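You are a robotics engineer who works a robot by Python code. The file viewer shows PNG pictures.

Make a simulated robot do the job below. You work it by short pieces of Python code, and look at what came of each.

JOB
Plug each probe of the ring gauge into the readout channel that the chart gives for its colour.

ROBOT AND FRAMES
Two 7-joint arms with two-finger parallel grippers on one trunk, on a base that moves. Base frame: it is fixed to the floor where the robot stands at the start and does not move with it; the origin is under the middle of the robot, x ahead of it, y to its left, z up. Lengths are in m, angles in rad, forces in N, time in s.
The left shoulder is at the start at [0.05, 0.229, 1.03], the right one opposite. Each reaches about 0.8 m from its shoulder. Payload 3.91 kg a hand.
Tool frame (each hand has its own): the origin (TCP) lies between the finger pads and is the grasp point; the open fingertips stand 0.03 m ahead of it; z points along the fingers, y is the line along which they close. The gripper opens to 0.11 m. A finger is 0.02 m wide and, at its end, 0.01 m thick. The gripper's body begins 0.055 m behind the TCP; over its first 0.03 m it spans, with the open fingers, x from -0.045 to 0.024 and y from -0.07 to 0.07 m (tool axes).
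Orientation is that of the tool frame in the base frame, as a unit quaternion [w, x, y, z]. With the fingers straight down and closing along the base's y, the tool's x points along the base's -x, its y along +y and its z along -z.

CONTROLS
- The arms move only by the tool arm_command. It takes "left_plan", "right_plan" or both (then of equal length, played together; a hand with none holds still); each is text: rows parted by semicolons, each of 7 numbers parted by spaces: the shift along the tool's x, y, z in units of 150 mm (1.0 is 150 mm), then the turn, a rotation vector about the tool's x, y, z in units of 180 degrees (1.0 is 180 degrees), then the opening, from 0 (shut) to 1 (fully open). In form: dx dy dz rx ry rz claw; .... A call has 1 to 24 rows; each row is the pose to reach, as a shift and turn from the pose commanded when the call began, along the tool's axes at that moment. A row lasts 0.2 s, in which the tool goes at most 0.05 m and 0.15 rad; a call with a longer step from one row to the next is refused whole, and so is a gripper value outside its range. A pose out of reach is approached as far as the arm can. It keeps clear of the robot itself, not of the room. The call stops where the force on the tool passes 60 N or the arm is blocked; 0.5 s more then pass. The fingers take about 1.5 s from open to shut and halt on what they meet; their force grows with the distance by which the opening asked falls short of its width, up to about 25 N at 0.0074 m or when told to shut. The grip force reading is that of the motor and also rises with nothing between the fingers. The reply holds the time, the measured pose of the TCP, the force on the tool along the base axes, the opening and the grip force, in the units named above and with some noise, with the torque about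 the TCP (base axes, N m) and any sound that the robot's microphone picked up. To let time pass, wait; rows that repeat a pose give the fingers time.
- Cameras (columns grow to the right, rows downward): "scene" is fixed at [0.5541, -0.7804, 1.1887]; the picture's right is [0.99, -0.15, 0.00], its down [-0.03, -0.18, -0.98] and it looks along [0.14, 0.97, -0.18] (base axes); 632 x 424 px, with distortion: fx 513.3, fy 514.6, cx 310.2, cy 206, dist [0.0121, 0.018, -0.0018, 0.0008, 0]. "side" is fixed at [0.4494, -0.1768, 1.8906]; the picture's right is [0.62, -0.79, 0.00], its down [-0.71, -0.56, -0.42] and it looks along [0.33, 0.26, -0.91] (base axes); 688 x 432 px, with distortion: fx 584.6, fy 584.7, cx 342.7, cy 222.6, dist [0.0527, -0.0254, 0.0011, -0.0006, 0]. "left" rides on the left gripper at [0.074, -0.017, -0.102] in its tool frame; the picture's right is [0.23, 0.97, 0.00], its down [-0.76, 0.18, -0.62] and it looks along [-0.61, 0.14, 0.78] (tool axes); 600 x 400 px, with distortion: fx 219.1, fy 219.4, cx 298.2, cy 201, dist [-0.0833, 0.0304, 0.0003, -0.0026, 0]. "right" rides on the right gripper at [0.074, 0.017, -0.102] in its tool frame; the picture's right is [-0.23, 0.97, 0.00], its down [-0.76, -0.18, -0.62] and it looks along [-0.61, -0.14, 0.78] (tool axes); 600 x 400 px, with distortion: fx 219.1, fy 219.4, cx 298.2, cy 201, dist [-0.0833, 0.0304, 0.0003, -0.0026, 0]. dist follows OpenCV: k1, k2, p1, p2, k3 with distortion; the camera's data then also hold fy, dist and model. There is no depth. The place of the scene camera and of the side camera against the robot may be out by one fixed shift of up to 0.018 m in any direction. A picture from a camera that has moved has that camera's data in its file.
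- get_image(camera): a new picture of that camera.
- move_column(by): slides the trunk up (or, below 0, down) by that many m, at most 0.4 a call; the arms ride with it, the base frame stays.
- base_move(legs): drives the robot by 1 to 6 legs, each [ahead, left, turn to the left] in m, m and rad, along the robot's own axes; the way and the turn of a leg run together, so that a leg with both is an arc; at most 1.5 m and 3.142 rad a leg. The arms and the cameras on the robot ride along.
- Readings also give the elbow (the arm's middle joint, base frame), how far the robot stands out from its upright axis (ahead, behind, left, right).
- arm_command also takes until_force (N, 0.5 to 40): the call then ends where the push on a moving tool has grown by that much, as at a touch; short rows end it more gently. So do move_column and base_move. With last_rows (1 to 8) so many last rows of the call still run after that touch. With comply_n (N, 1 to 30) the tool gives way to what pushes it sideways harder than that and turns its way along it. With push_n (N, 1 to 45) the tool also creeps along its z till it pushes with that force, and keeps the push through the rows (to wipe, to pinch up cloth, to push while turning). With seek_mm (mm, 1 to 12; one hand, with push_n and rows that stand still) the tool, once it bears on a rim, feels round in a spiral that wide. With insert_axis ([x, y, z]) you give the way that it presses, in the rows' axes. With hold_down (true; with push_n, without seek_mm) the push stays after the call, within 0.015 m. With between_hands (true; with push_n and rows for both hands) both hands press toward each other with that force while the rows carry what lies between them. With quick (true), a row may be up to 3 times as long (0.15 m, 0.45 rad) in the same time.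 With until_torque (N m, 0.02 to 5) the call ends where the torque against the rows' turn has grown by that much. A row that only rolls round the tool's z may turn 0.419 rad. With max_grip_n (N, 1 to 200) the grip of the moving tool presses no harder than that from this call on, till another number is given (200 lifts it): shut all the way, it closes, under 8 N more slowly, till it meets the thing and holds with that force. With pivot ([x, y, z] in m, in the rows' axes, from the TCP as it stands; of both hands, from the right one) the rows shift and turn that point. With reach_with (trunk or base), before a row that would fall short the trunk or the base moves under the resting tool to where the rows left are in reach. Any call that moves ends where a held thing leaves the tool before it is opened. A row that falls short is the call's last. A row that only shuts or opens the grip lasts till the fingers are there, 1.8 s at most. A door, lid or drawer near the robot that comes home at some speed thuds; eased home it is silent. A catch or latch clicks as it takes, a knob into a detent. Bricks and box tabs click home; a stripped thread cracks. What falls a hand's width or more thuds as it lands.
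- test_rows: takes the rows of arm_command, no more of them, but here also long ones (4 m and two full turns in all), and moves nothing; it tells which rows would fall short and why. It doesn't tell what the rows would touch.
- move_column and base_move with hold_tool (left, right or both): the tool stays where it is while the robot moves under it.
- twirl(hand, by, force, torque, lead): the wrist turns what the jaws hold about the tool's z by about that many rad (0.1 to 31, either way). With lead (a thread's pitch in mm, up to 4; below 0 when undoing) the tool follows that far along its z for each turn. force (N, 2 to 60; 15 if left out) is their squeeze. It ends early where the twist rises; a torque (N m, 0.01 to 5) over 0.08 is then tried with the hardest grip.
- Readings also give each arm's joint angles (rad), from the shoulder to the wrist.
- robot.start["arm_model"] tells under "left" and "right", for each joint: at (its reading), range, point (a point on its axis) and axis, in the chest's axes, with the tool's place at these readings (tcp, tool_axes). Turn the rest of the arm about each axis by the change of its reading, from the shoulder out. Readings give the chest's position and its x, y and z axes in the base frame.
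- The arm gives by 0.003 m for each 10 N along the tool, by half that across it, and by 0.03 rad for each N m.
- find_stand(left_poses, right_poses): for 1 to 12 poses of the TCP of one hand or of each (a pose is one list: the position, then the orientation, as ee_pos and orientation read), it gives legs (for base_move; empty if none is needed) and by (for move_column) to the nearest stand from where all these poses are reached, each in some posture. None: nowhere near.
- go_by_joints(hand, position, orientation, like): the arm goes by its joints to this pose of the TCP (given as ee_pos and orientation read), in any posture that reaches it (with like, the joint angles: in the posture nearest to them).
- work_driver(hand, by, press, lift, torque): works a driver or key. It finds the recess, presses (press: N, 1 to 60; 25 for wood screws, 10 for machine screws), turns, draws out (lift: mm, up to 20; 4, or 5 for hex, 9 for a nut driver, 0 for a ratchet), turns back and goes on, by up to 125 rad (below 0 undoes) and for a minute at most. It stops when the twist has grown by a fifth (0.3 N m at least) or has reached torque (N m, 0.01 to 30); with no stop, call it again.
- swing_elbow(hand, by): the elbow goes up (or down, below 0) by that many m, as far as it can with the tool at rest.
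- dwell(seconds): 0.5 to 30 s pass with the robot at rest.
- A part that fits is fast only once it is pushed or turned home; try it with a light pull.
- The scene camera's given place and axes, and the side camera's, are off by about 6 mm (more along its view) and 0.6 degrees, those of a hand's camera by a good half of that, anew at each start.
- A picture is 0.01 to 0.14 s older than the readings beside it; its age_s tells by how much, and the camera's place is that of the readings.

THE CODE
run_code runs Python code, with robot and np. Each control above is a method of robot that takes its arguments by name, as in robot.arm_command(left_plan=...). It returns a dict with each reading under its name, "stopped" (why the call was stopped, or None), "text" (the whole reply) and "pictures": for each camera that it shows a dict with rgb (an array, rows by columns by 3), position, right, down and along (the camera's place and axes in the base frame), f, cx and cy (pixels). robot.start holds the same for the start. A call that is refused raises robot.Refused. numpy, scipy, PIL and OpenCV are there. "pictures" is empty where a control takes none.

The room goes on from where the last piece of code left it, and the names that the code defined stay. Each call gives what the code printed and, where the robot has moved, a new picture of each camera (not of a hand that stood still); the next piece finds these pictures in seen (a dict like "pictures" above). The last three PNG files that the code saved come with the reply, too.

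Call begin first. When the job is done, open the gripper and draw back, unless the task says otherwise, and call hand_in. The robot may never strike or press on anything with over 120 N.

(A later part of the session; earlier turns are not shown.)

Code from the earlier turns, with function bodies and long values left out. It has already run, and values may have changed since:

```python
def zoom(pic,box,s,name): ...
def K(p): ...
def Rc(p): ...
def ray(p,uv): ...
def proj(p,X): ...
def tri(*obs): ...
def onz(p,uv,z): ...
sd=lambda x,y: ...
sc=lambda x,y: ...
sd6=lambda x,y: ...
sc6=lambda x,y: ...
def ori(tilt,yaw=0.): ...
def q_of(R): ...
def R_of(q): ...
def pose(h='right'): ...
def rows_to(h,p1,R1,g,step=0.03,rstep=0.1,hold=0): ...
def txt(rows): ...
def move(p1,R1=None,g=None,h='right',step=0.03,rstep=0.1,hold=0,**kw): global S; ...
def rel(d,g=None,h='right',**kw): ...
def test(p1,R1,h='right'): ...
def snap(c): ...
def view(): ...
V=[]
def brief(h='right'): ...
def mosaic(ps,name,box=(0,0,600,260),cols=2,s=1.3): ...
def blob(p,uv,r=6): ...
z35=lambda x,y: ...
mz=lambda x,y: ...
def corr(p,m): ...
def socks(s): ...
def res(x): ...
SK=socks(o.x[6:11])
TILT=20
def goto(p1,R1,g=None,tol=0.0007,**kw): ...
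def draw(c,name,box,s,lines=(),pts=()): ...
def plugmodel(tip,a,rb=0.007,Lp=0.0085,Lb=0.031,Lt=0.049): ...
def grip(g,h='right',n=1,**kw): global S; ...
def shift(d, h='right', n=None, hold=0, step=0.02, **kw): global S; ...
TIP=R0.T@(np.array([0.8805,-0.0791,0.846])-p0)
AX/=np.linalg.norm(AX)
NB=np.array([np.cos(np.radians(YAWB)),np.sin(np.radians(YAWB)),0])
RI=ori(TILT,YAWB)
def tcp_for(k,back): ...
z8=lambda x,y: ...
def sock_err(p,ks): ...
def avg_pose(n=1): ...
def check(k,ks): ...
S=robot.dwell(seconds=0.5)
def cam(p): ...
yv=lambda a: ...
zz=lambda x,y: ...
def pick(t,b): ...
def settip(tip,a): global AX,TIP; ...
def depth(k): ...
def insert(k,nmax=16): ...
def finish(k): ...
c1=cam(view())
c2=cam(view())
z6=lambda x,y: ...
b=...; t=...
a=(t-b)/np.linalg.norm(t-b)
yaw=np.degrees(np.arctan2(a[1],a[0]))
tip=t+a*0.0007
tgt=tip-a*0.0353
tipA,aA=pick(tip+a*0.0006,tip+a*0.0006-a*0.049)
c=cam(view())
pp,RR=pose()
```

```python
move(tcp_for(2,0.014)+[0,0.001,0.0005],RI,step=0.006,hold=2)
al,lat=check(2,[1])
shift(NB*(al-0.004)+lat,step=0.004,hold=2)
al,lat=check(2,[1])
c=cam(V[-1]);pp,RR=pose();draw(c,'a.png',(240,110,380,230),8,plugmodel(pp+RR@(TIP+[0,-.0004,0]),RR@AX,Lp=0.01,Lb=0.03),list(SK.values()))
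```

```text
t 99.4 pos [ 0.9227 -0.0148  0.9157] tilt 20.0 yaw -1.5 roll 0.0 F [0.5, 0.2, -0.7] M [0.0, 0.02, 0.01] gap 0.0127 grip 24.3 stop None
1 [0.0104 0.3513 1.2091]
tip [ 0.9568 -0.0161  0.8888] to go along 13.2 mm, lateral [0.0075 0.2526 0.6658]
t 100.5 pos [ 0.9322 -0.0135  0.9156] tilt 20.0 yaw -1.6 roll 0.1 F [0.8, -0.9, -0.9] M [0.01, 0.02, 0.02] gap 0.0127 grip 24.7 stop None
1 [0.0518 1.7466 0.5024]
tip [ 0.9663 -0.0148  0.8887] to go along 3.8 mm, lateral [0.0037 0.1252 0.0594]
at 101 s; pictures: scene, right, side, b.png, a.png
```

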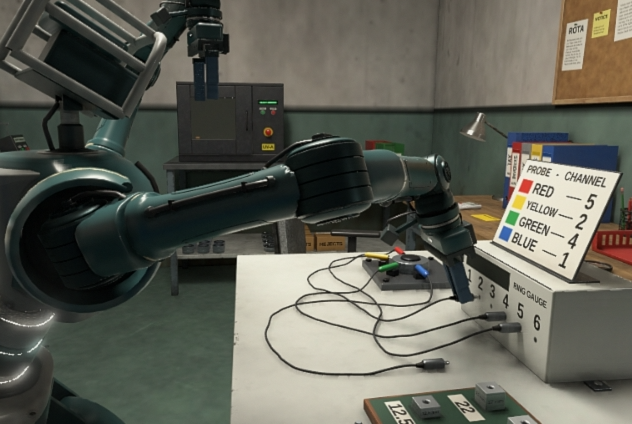

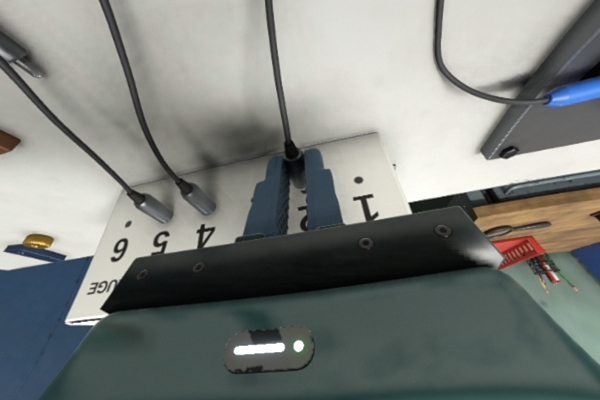

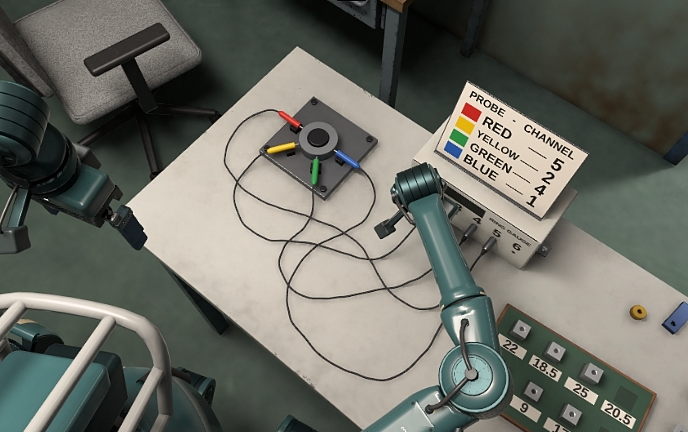

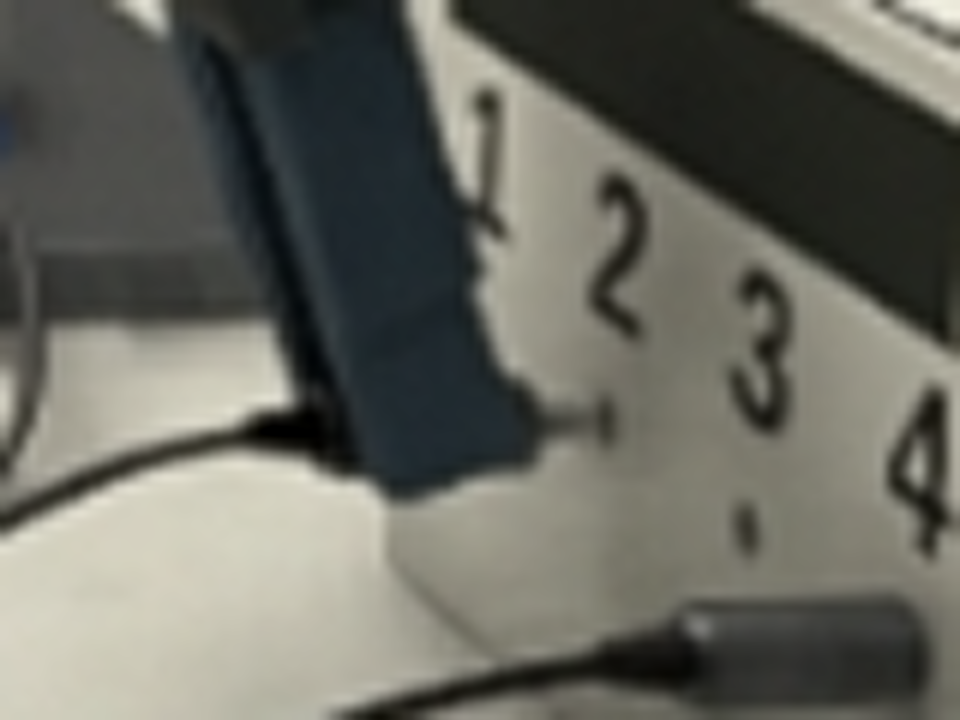

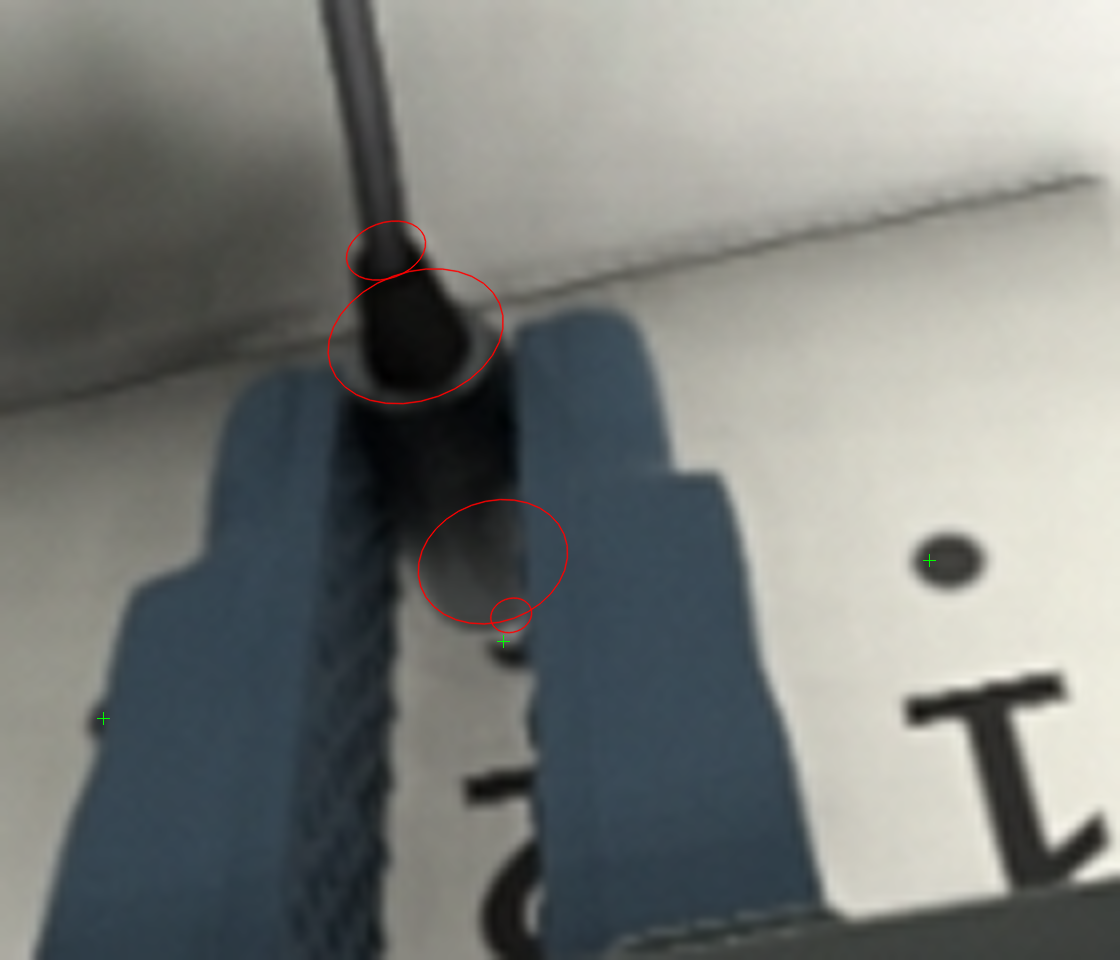

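```python
shift(NB*0.002+[0,0.0002,0],n=2,hold=1)
print('snap',insert(2))
check(2,[1]);
```

```text
t 101.2 pos [ 0.9339 -0.0141  0.9168] tilt 20.0 yaw -1.5 roll 0.0 F [0.2, -0.1, 0.2] M [0.03, 0.02, -0.01] gap 0.0127 grip 25.6 stop None
t 102.1 pos [ 0.9336 -0.0137  0.916 ] tilt 20.0 yaw -1.7 roll -0.2 F [-0.4, 0.5, 0.2] M [0.01, -0.01, -0.04] gap 0.0127 grip 25.2 stop None
    depth -2.4
t 103.0 pos [ 0.9362 -0.0139  0.9163] tilt 19.8 yaw -1.5 roll -0.1 F [-2.2, 1.0, -1.7] M [0.02, 0.09, 0.02] gap 0.0127 grip 24.8 stop None
    depth 0.1
t 103.9 pos [ 0.9362 -0.0139  0.9163] tilt 19.8 yaw -1.5 roll -0.1 F [-3.0, 0.0, 0.1] M [-0.01, 0.1, 0.04] gap 0.0127 grip 24.7 stop None
    depth 0.1
t 104.8 pos [ 0.9383 -0.015   0.9164] tilt 19.8 yaw -1.5 roll 0.1 F [-4.0, -0.8, -1.2] M [0.02, 0.13, -0.01] gap 0.0123 grip 24.9 stop None
    depth 2.3
t 105.7 pos [ 0.9383 -0.0153  0.9181] tilt 19.5 yaw -1.6 roll -0.1 F [-5.8, -1.0, -1.0] M [-0.05, 0.24, -0.05] gap 0.0123 grip 24.9 stop None
    depth 2.1
t 106.6 pos [ 0.9393 -0.0141  0.917 ] tilt 19.6 yaw -1.5 roll 0.1 F [-9.1, 0.5, 1.0] M [-0.03, 0.19, 0.0] gap 0.0123 grip 24.7 stop None
    depth 3.1
t 107.5 pos [ 0.9398 -0.014   0.917 ] tilt 19.5 yaw -1.4 roll -0.2 F [-10.4, -0.1, 1.7] M [-0.02, 0.28, -0.08] gap 0.0123 grip 25.3 stop None
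    depth 3.6
t 108.4 pos [ 0.9404 -0.0132  0.9181] tilt 19.2 yaw -1.5 roll -0.1 F [-12.7, -0.4, 0.8] M [-0.02, 0.31, -0.01] gap 0.0123 grip 24.9 stop None
    depth 4.0
t 109.3 pos [ 0.9449 -0.0143  0.9175] tilt 19.3 yaw -1.5 roll -0.1 F [-8.9, -1.2, -0.1] M [-0.06, 0.19, -0.04] gap 0.0123 grip 25.1 stop None
    ['heard: snap']
    depth 8.6
t 110.2 pos [ 0.9449 -0.0143  0.9175] tilt 19.5 yaw -1.4 roll -0.1 F [-10.3, 0.3, 1.2] M [-0.01, 0.2, -0.01] gap 0.0123 grip 24.9 stop None
    depth 8.7
t 111.1 pos [ 0.945  -0.0143  0.9175] tilt 19.3 yaw -1.4 roll -0.1 F [-13.1, 0.1, 1.2] M [-0.02, 0.27, -0.02] gap 0.0123 grip 25.3 stop None
    depth 8.7
t 112.0 pos [ 0.9451 -0.0143  0.9177] tilt 19.0 yaw -1.4 roll -0.1 F [-15.3, -0.9, -0.6] M [-0.02, 0.35, -0.03] gap 0.0123 grip 24.8 stop None
    depth 8.7
snap True
1 [0.0245 0.8261 0.6233]
tip [ 0.9787 -0.0156  0.8902] to go along -8.7 mm, lateral [-0.0125 -0.4198 -1.3091]
at 112 s; pictures: scene, right, side, b.png
```

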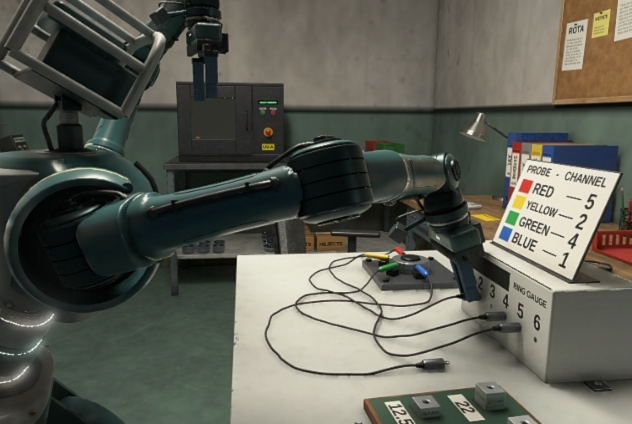

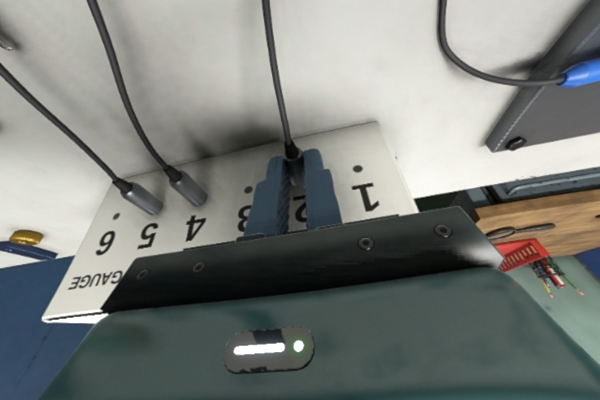

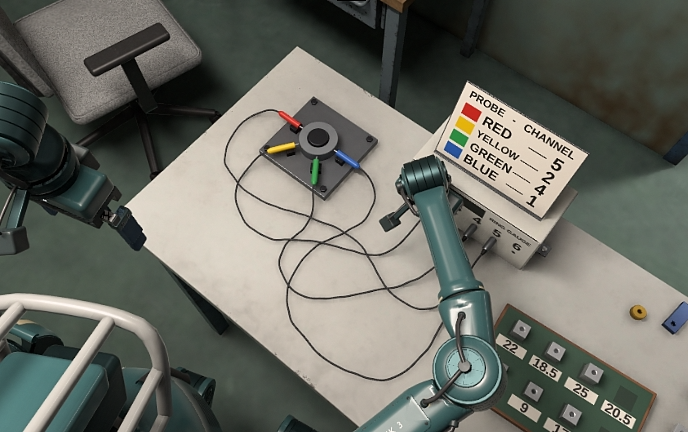

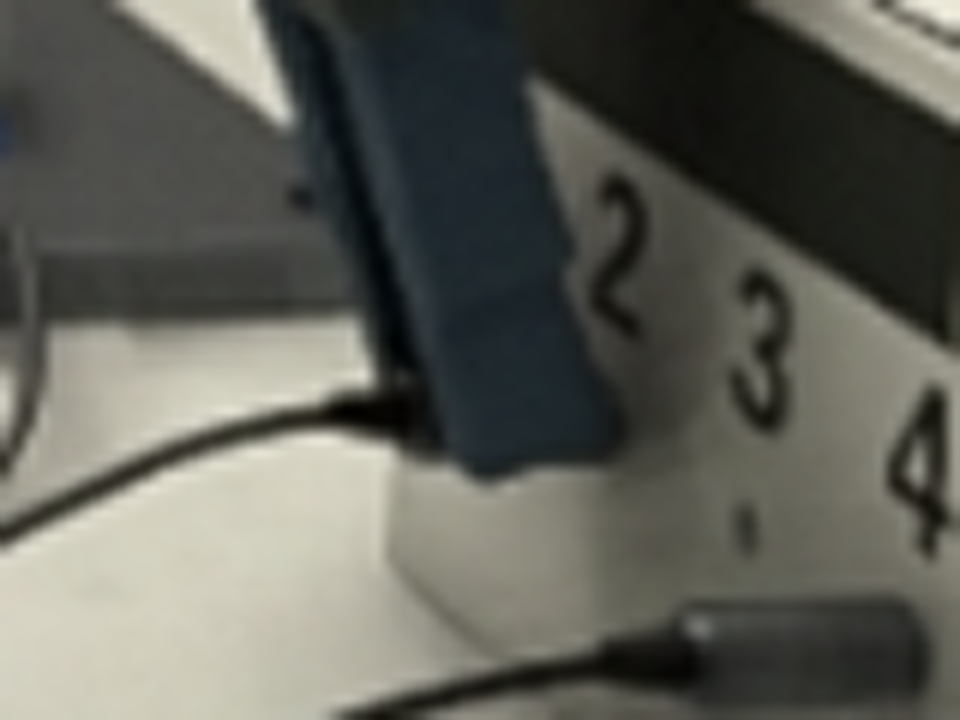

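```python
finish(2)
move([0.84,-0.10,0.95],ori(TILT,0),0.28,hold=1)
c1=cam(view())
move([0.825,-0.155,0.92],ori(TILT,5),0.28,hold=2)
c2=cam(view())
sp=snap('scene');zoom(sp,(260,260,560,390),4.5,'b.png')
zoom(c1,(120,0,400,200),4,'a.png');zoom(c2,(200,20,400,180),6,'c.png')
```

```text
t 113.3 pos [ 0.9449 -0.0143  0.9174] tilt 19.6 yaw -1.5 roll -0.1 F [-7.8, -0.3, 0.3] M [0.0, 0.15, 0.01] gap 0.0123 grip 25.2 stop None
t 114.0 pos [ 0.9448 -0.0143  0.9173] tilt 19.7 yaw -1.5 roll -0.1 F [-6.0, -0.9, 1.0] M [0.04, 0.08, -0.03] gap 0.0123 grip 25.2 stop None
t 114.7 pos [ 0.9447 -0.0144  0.9172] tilt 19.9 yaw -1.4 roll 0.1 F [-2.6, 2.1, 1.1] M [0.03, 0.05, 0.05] gap 0.0123 grip 24.9 stop None
t 115.4 pos [ 0.9446 -0.0144  0.9171] tilt 20.1 yaw -1.6 roll 0.2 F [0.1, 2.6, 0.8] M [0.1, -0.05, 0.07] gap 0.0123 grip 25.2 stop None
t 116.1 pos [ 0.9446 -0.0145  0.917 ] tilt 20.2 yaw -1.6 roll 0.3 F [3.3, 3.8, -1.1] M [0.12, -0.09, 0.14] gap 0.0123 grip 25.4 stop None
    depth under pull 8.7
t 116.6 pos [ 0.9446 -0.0144  0.9171] tilt 20.0 yaw -1.4 roll 0.1 F [0.4, 1.0, 0.5] M [0.05, -0.04, 0.06] gap 0.0123 grip 24.9 stop None
t 117.4 pos [ 0.9441 -0.014   0.9171] tilt 20.0 yaw -1.4 roll 0.1 F [0.0, 0.0, -0.7] M [0.01, 0.02, 0.0] gap 0.0261 grip 0.1 stop None
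t 118.9 pos [ 0.9259 -0.014   0.9682] tilt 20.0 yaw -1.4 roll 0.1 F [0.1, -0.3, -0.2] M [0.01, 0.01, 0.0] gap 0.0261 grip 0.1 stop None
t 120.5 pos [ 0.8388 -0.1001  0.9494] tilt 20.4 yaw -0.4 roll 0.2 F [0.6, 0.4, 0.3] M [-0.01, -0.03, -0.01] gap 0.0314 grip 0.0 stop None
t 121.7 pos [ 0.8249 -0.1557  0.9215] tilt 19.6 yaw 5.2 roll -0.2 F [0.7, 0.6, -0.5] M [0.03, 0.02, -0.02] gap 0.0314 grip 0.1 stop None
at 122 s; pictures: scene, right, side, b.png, a.png, c.png
```

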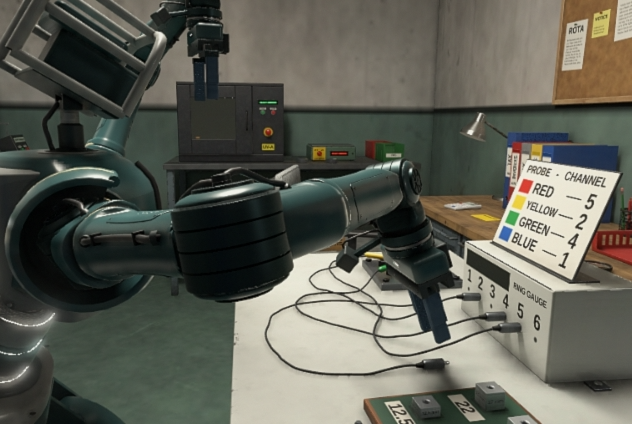

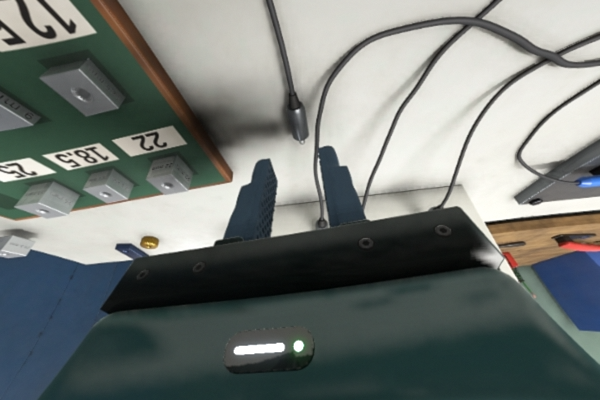

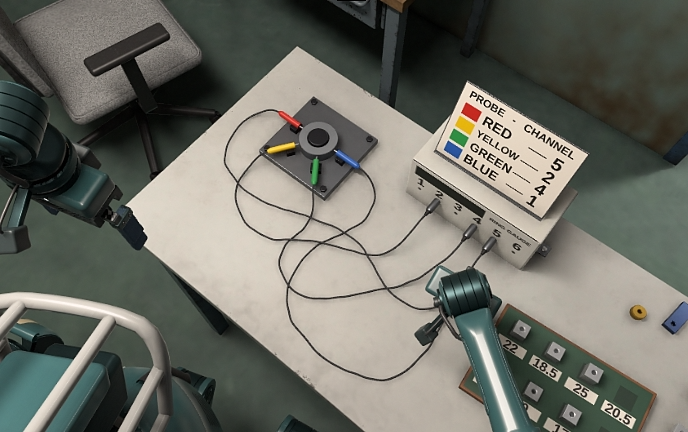

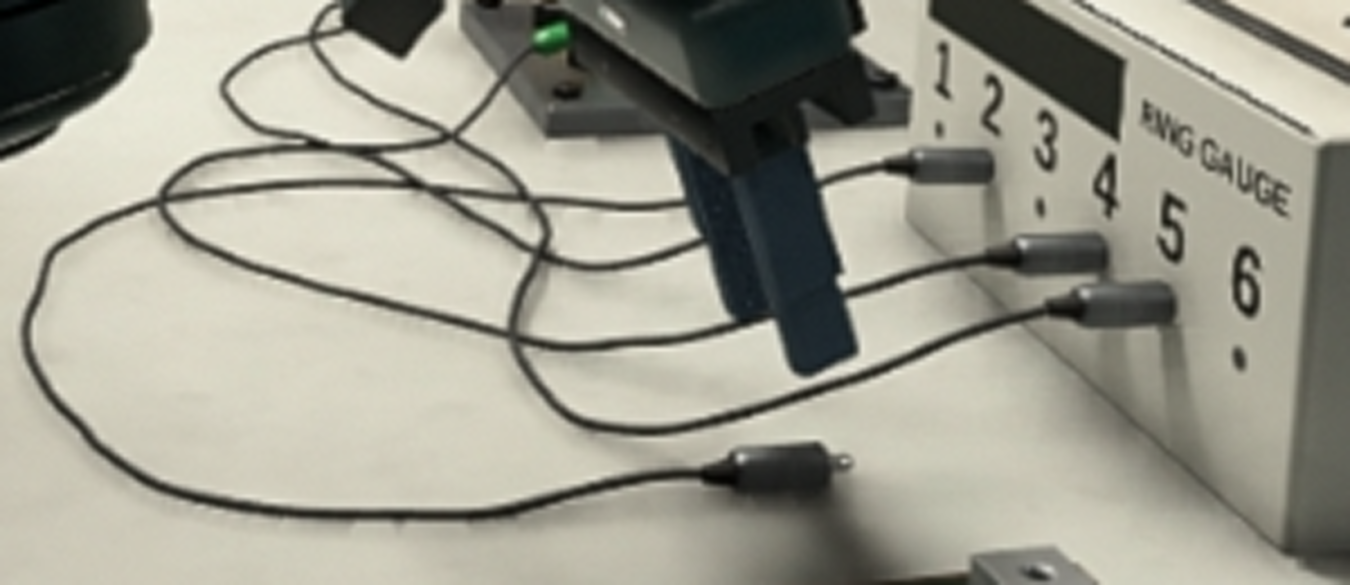

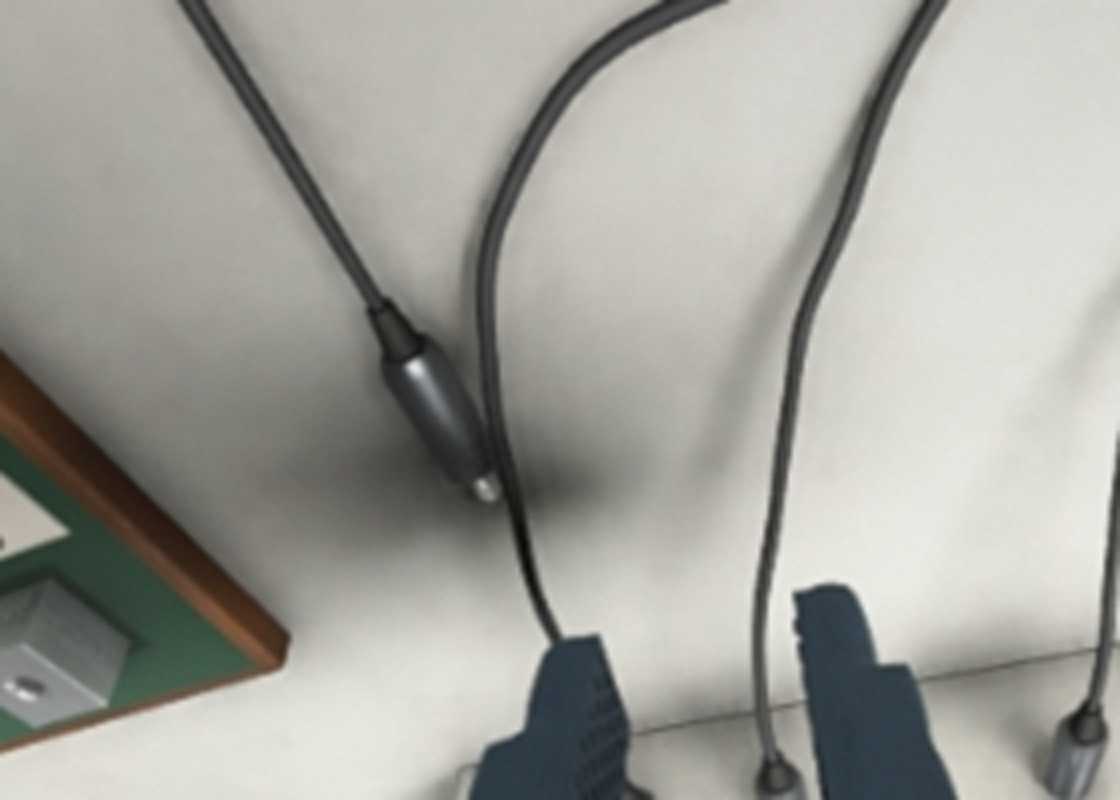

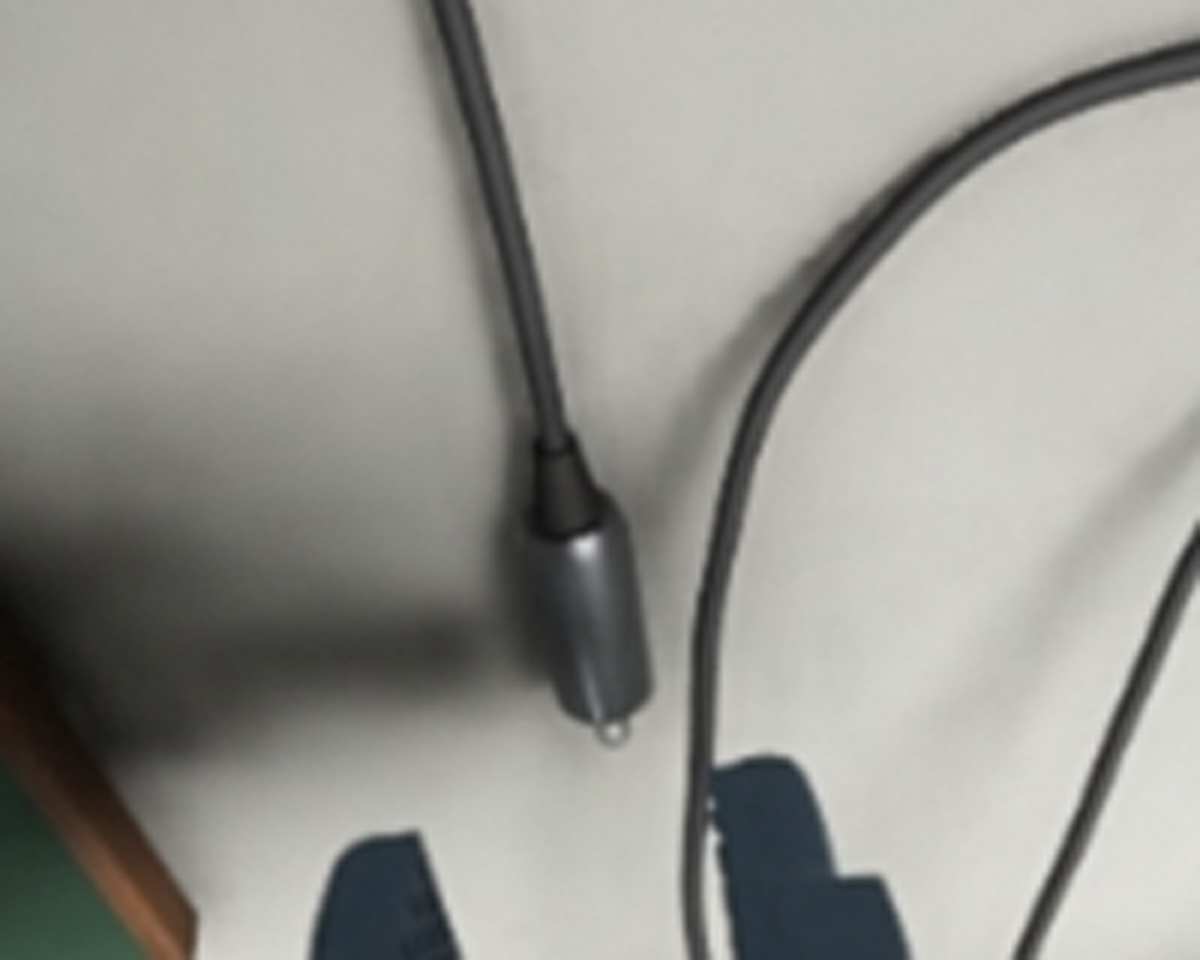

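```python
z4=lambda x,y:((x+.5)/4-.5+120,(y+.5)/4-.5)
cur1=np.array([(680,8),(600,55),(545,120),(505,195),(487,260),(486,340),(495,420),(515,510),(535,590),(556,635)],float)
cur1=np.vstack([np.linspace(cur1[i],cur1[i+1],30) for i in range(len(cur1)-1)])
for uv in [(950,165),(800,340),(745,455),(715,580),(703,700),(697,820),(695,930)]:
    best=min([tri((c2,z6(*uv)),(c1,z4(*q))) for q in cur1],key=lambda r:r[1][0]);print(uv,best)
for c_,tt,bb in [(c1,z4(486,491),z4(404,345)),(c2,z6(612,730),z6(570,515))]:
    t=onz(c_,tt,0.846);b=onz(c_,bb,0.846);print(t,b,np.linalg.norm(t-b),np.degrees(np.arctan2(*(t-b)[1::-1])))
print(tri((c1,z4(486,491)),(c2,z6(612,730))),tri((c1,z4(404,345)),(c2,z6(570,515))))
print('tray',onz(c2,(232,178),0.85),onz(c2,(130,10),0.85))
```

```text
(950, 165) (array([ 0.7907, -0.1039,  0.8348]), [5.131208703881811e-07, 5.131208704166835e-07])
(800, 340) (array([ 0.8029, -0.1224,  0.8445]), [4.810726915538591e-05, 4.8107269155377536e-05])
(745, 455) (array([ 0.8139, -0.1297,  0.8486]), [2.335414455656116e-05, 2.3354144556583626e-05])
(715, 580) (array([ 0.8271, -0.1347,  0.8537]), [3.679579144147265e-05, 3.679579144138834e-05])
(703, 700) (array([ 0.8409, -0.1377,  0.8598]), [9.085097787191053e-05, 9.085097787178992e-05])
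(697, 820) (array([ 0.8573, -0.1402,  0.8656]), [5.6525169262493e-05, 5.6525169262388934e-05])
(695, 930) (array([ 0.8755, -0.1421,  0.8704]), [7.738102837653862e-05, 7.738102837663288e-05])
[ 0.8581 -0.1502  0.846 ] [ 0.8202 -0.1506  0.846 ] 0.03795504400461102 0.6580631645393313
[ 0.8566 -0.1504  0.846 ] [ 0.8202 -0.1516  0.846 ] 0.036496888423535434 1.9302623439565207
(array([ 0.8589, -0.1506,  0.8442]), [0.0004724664751949178, 0.0004724664751949982]) (array([ 0.8214, -0.1516,  0.8438]), [0.00017625729273178475, 0.00017625729273183972])
tray [ 0.888  -0.2258  0.85  ] [ 0.7488 -0.2257  0.85  ]
at 122 s; pictures: none, as the robot has not moved
```

```python
move([0.864,-0.176,0.92],ori(TILT,1),0.23,hold=2)
move([0.864,-0.176,0.883],ori(TILT,1),step=0.008,until_force=3)
move([0.864,-0.140,0.883],ori(TILT,1),step=0.005,until_force=3)
c=cam(view());zoom(c,(200,20,400,240),5,'a.png')
move([0.864,-0.1505,0.883],ori(TILT,1),step=0.005,hold=1)
c=cam(view());zoom(c,(200,20,400,240),5,'c.png')
sp=snap('scene');zoom(sp,(340,270,560,390),6,'b.png')
```

```text
t 122.6 pos [ 0.8643 -0.1755  0.9199] tilt 19.9 yaw 0.9 roll 0.1 F [-0.4, 0.3, 0.5] M [0.01, -0.07, -0.01] gap 0.0254 grip 0.0 stop None
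t 124.5 pos [ 0.8657 -0.176   0.8815] tilt 20.2 yaw 0.9 roll -0.0 F [0.3, 0.5, -0.2] M [0.0, -0.04, -0.02] gap 0.0254 grip 0.1 stop None
t 126.6 pos [ 0.8637 -0.1397  0.885 ] tilt 20.2 yaw 0.9 roll -0.0 F [-0.3, 0.0, -0.9] M [-0.01, 0.0, -0.02] gap 0.0252 grip 0.1 stop None
t 127.6 pos [ 0.8632 -0.1491  0.8822] tilt 19.6 yaw 1.2 roll 0.1 F [0.1, -0.1, 0.0] M [-0.01, -0.01, 0.03] gap 0.0253 grip 0.0 stop None
at 128 s; pictures: scene, right, side, a.png, c.png, b.png
```

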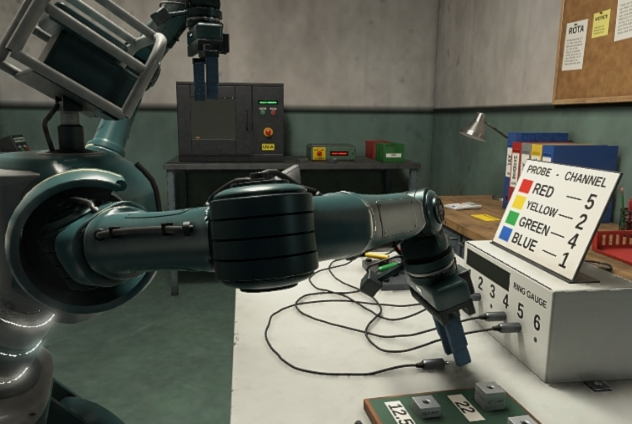

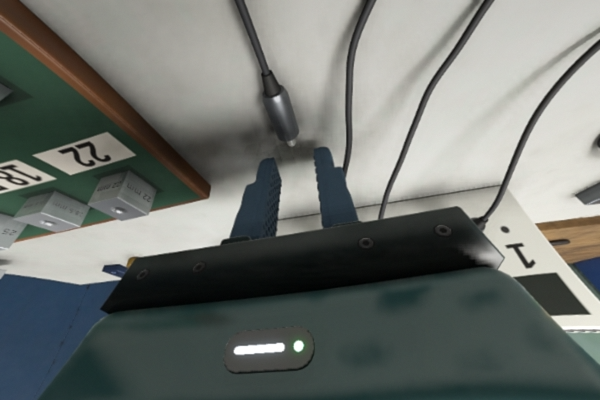

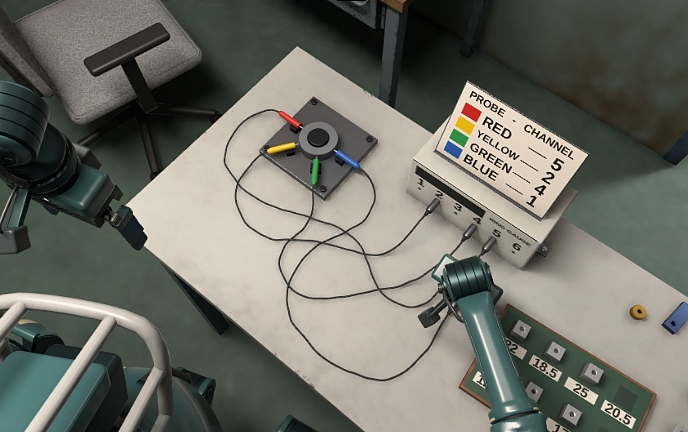

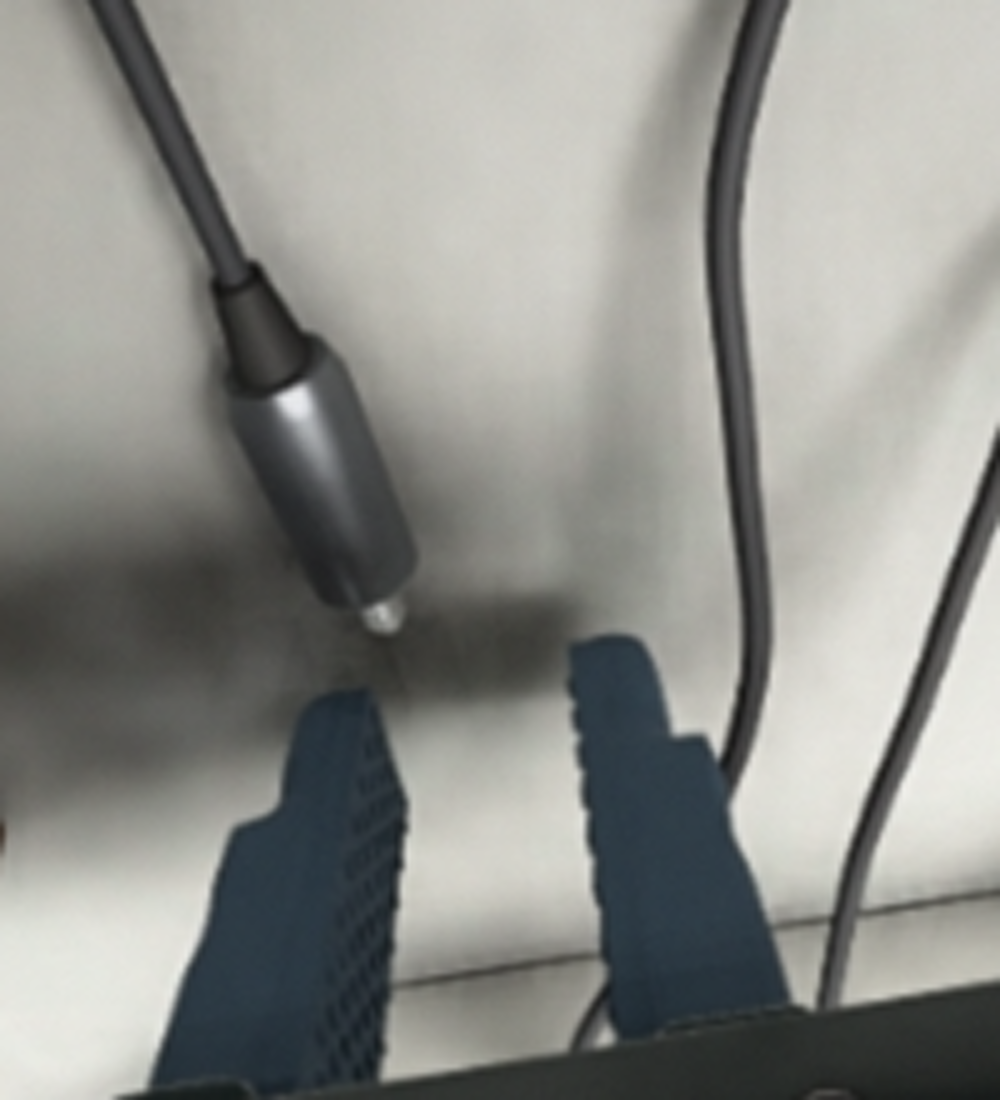

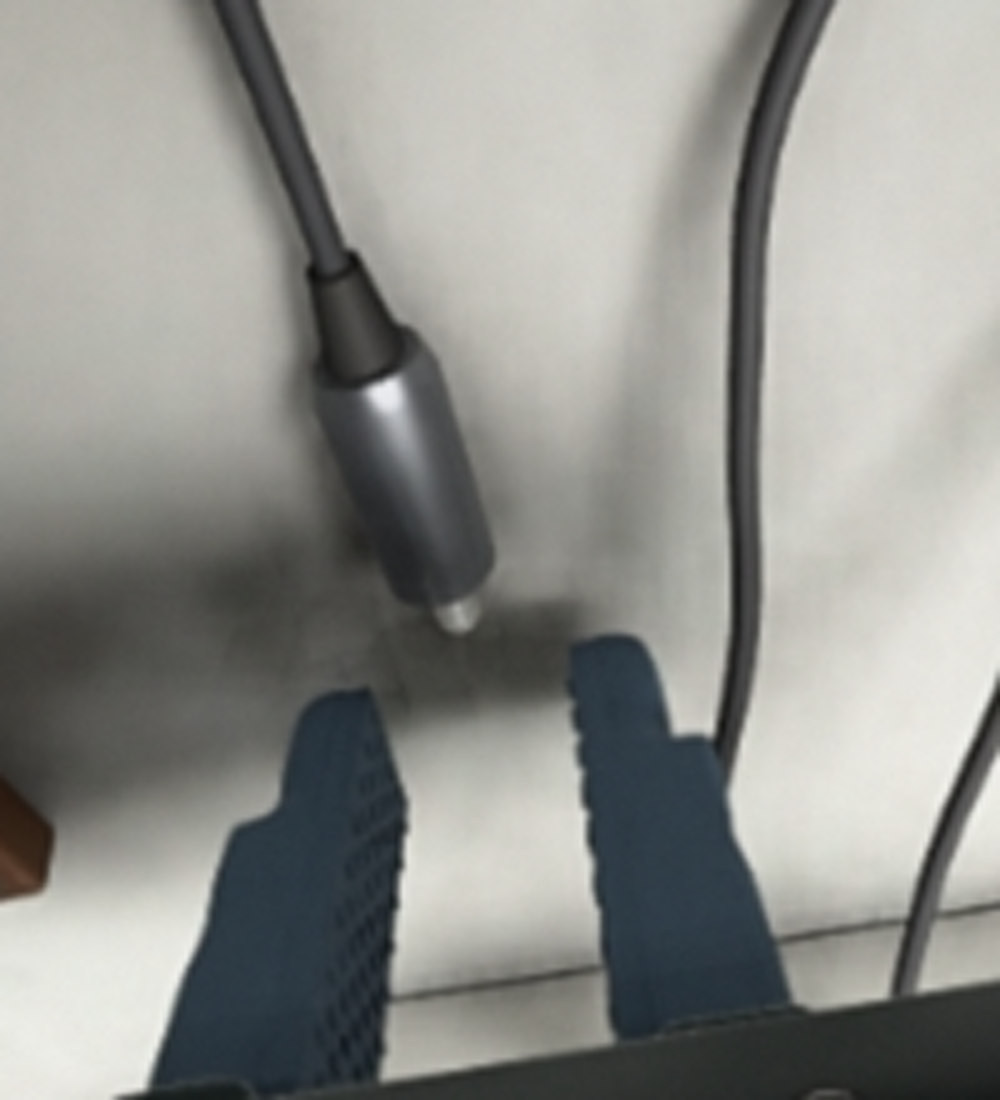

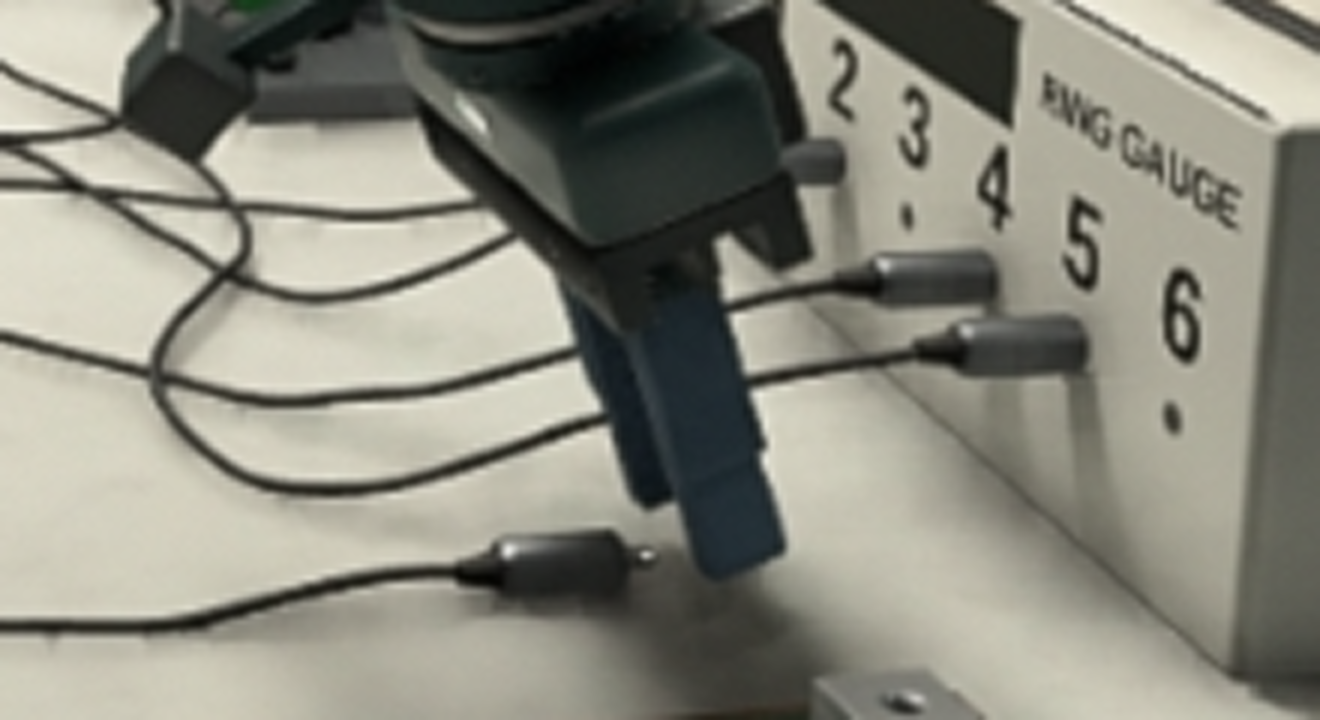

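```python
z5=lambda x,y:((x+.5)/5-.5+200,(y+.5)/5-.5+20)
t=onz(c,z5(456,615),0.8455);b=onz(c,z5(333,265),0.8455);print(t,b,np.linalg.norm(t-b),np.degrees(np.arctan2(*(t-b)[1::-1])))
a=(t-b)/np.linalg.norm(t-b);yaw=np.degrees(np.arctan2(a[1],a[0]));tipD=(t+b)/2+a*0.0245;tipD[2]=0.846
tgt=tipD-a*0.0353+[0,0.0003,0]
move([0.858,tgt[1]+0.001,0.877],ori(TILT,yaw),step=0.004,until_force=3)
move([tgt[0],tgt[1],0.876],ori(TILT,yaw),step=0.004,until_force=3)
pp,RR=pose();e=tgt-pp
shift([e[0]*0.6,e[1]*0.6,0.8718-pp[2]],n=4,hold=1,until_force=3)
c=cam(view());draw(c,'a.png',(240,110,360,230),8,plugmodel(tipD,a,Lp=0.01,Lb=0.03))
```

```text
[ 0.8589 -0.1497  0.8455] [ 0.8118 -0.1513  0.8455] 0.04716384930979059 1.9206448443890518
t 128.4 pos [ 0.857  -0.1512  0.8757] tilt 20.2 yaw 2.0 roll -0.0 F [-0.3, -0.2, 1.2] M [0.03, 0.0, 0.01] gap 0.0253 grip 0.1 stop None
t 130.7 pos [ 0.8264 -0.1494  0.8758] tilt 20.2 yaw 2.0 roll -0.0 F [0.7, 0.5, 0.6] M [0.0, 0.01, 0.01] gap 0.0253 grip 0.1 stop None
t 131.9 pos [ 0.825  -0.15    0.8722] tilt 20.2 yaw 2.0 roll -0.0 F [-0.4, 0.0, 0.4] M [-0.02, -0.03, 0.02] gap 0.0253 grip 0.0 stop None
at 132 s; pictures: scene, right, side, a.png
```

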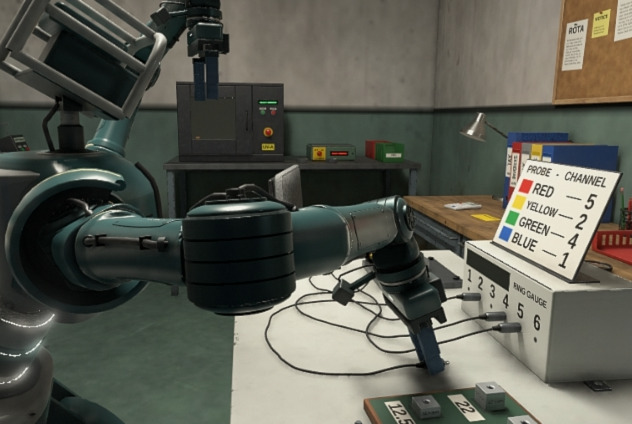

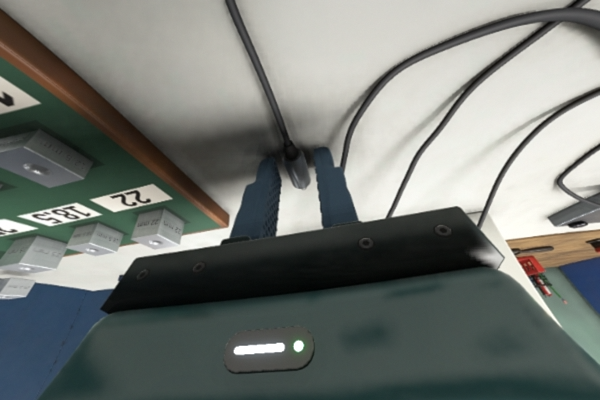

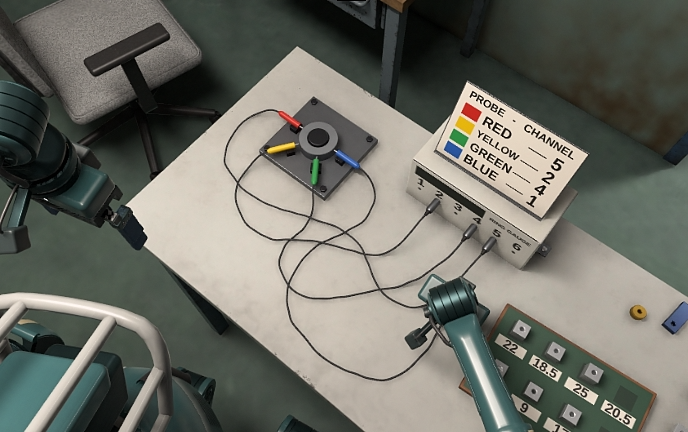

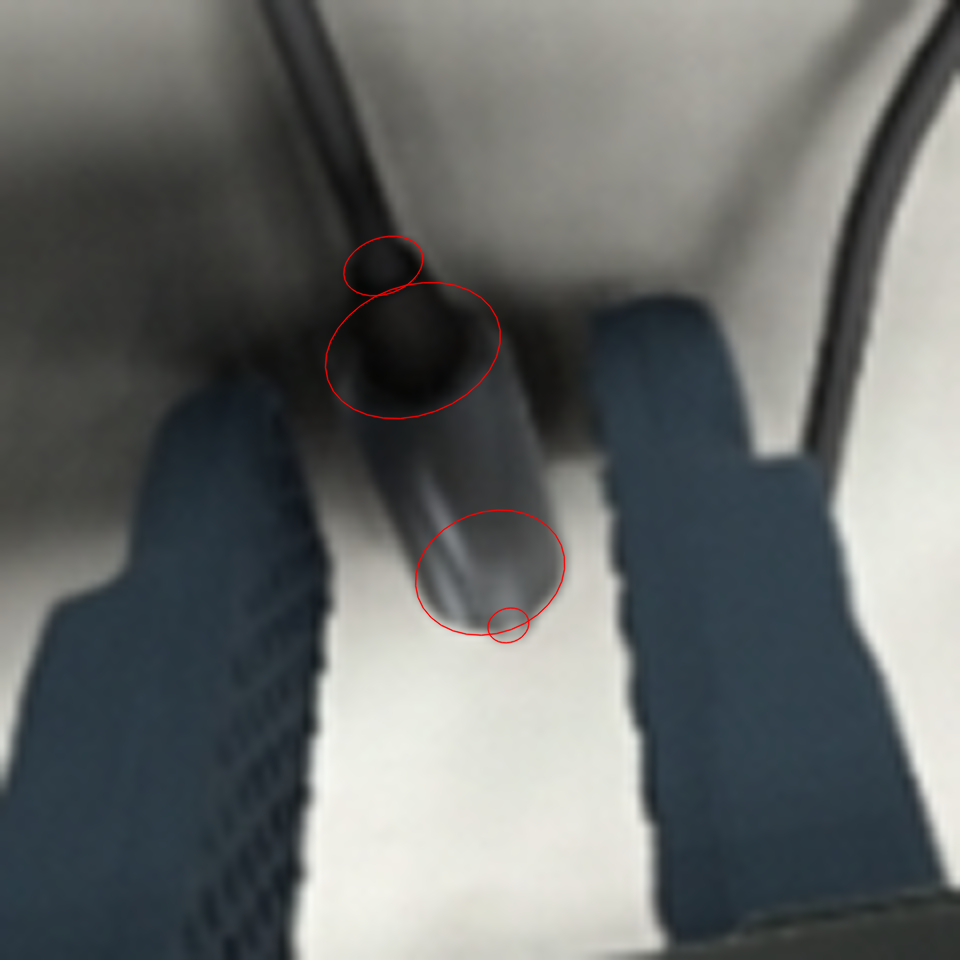

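```python
grip(0.17);grip(0.0,n=2)
settip(tipD,a)
shift([0,-0.012,0.02],step=0.006)
move([0.835,-0.16,0.985],ori(TILT,2),step=0.012,until_force=5)
```

```text
t 132.5 pos [ 0.825  -0.15    0.8721] tilt 20.2 yaw 2.0 roll -0.0 F [0.8, -0.3, 0.4] M [0.0, -0.04, 0.02] gap 0.0184 grip 0.0 stop None
t 133.3 pos [ 0.825  -0.15    0.8722] tilt 20.2 yaw 2.2 roll -0.0 F [0.7, 0.3, 0.2] M [-0.02, -0.05, -0.01] gap 0.0124 grip 24.7 stop None
TIP [-0.0237  0.      0.0366] [-0.9387  0.      0.3448]
t 134.5 pos [ 0.8239 -0.1629  0.8926] tilt 19.9 yaw 2.0 roll 0.1 F [0.0, 0.4, 0.4] M [0.02, 0.0, -0.01] gap 0.0124 grip 24.5 stop None
t 138.7 pos [ 0.8342 -0.1589  0.9856] tilt 19.9 yaw 2.0 roll 0.0 F [-0.4, 0.9, -0.3] M [-0.04, 0.0, -0.02] gap 0.0124 grip 25.4 stop None
at 139 s; pictures: scene, right, side
```

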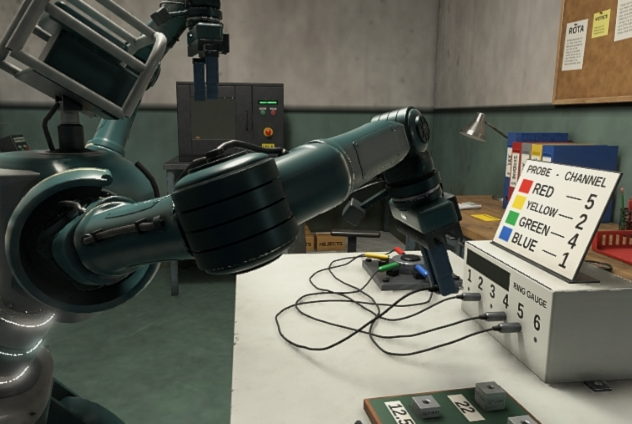

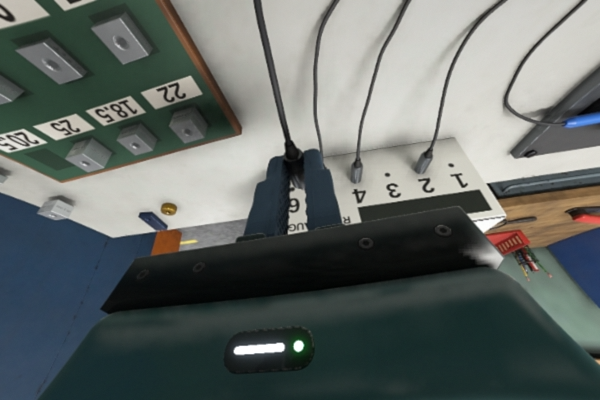

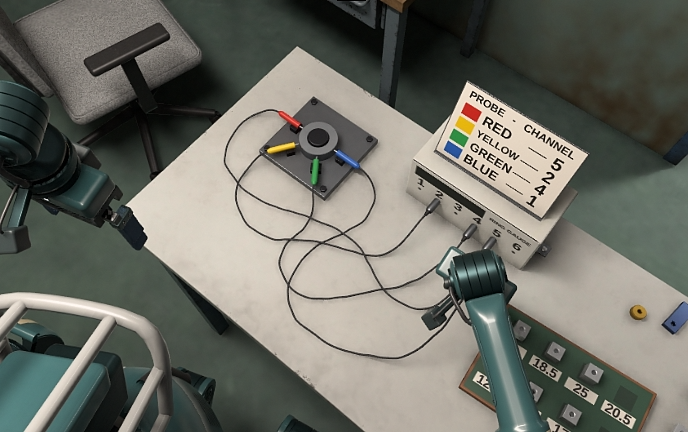

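```python
move([0.875,-0.07,0.99],ori(TILT,0),step=0.012,hold=1)
move([0.895,0.03,0.97],RI,step=0.012,hold=1)
```

```text
t 140.9 pos [ 0.875  -0.0701  0.9893] tilt 20.4 yaw -0.1 roll -0.3 F [0.3, 0.8, 0.1] M [0.04, 0.01, -0.02] gap 0.0124 grip 24.7 stop None
t 143.1 pos [0.8949 0.0316 0.9708] tilt 19.8 yaw -1.5 roll 0.1 F [-0.2, -0.1, -0.2] M [-0.02, -0.02, -0.02] gap 0.0124 grip 24.4 stop None
at 143 s; pictures: scene, right, side
```

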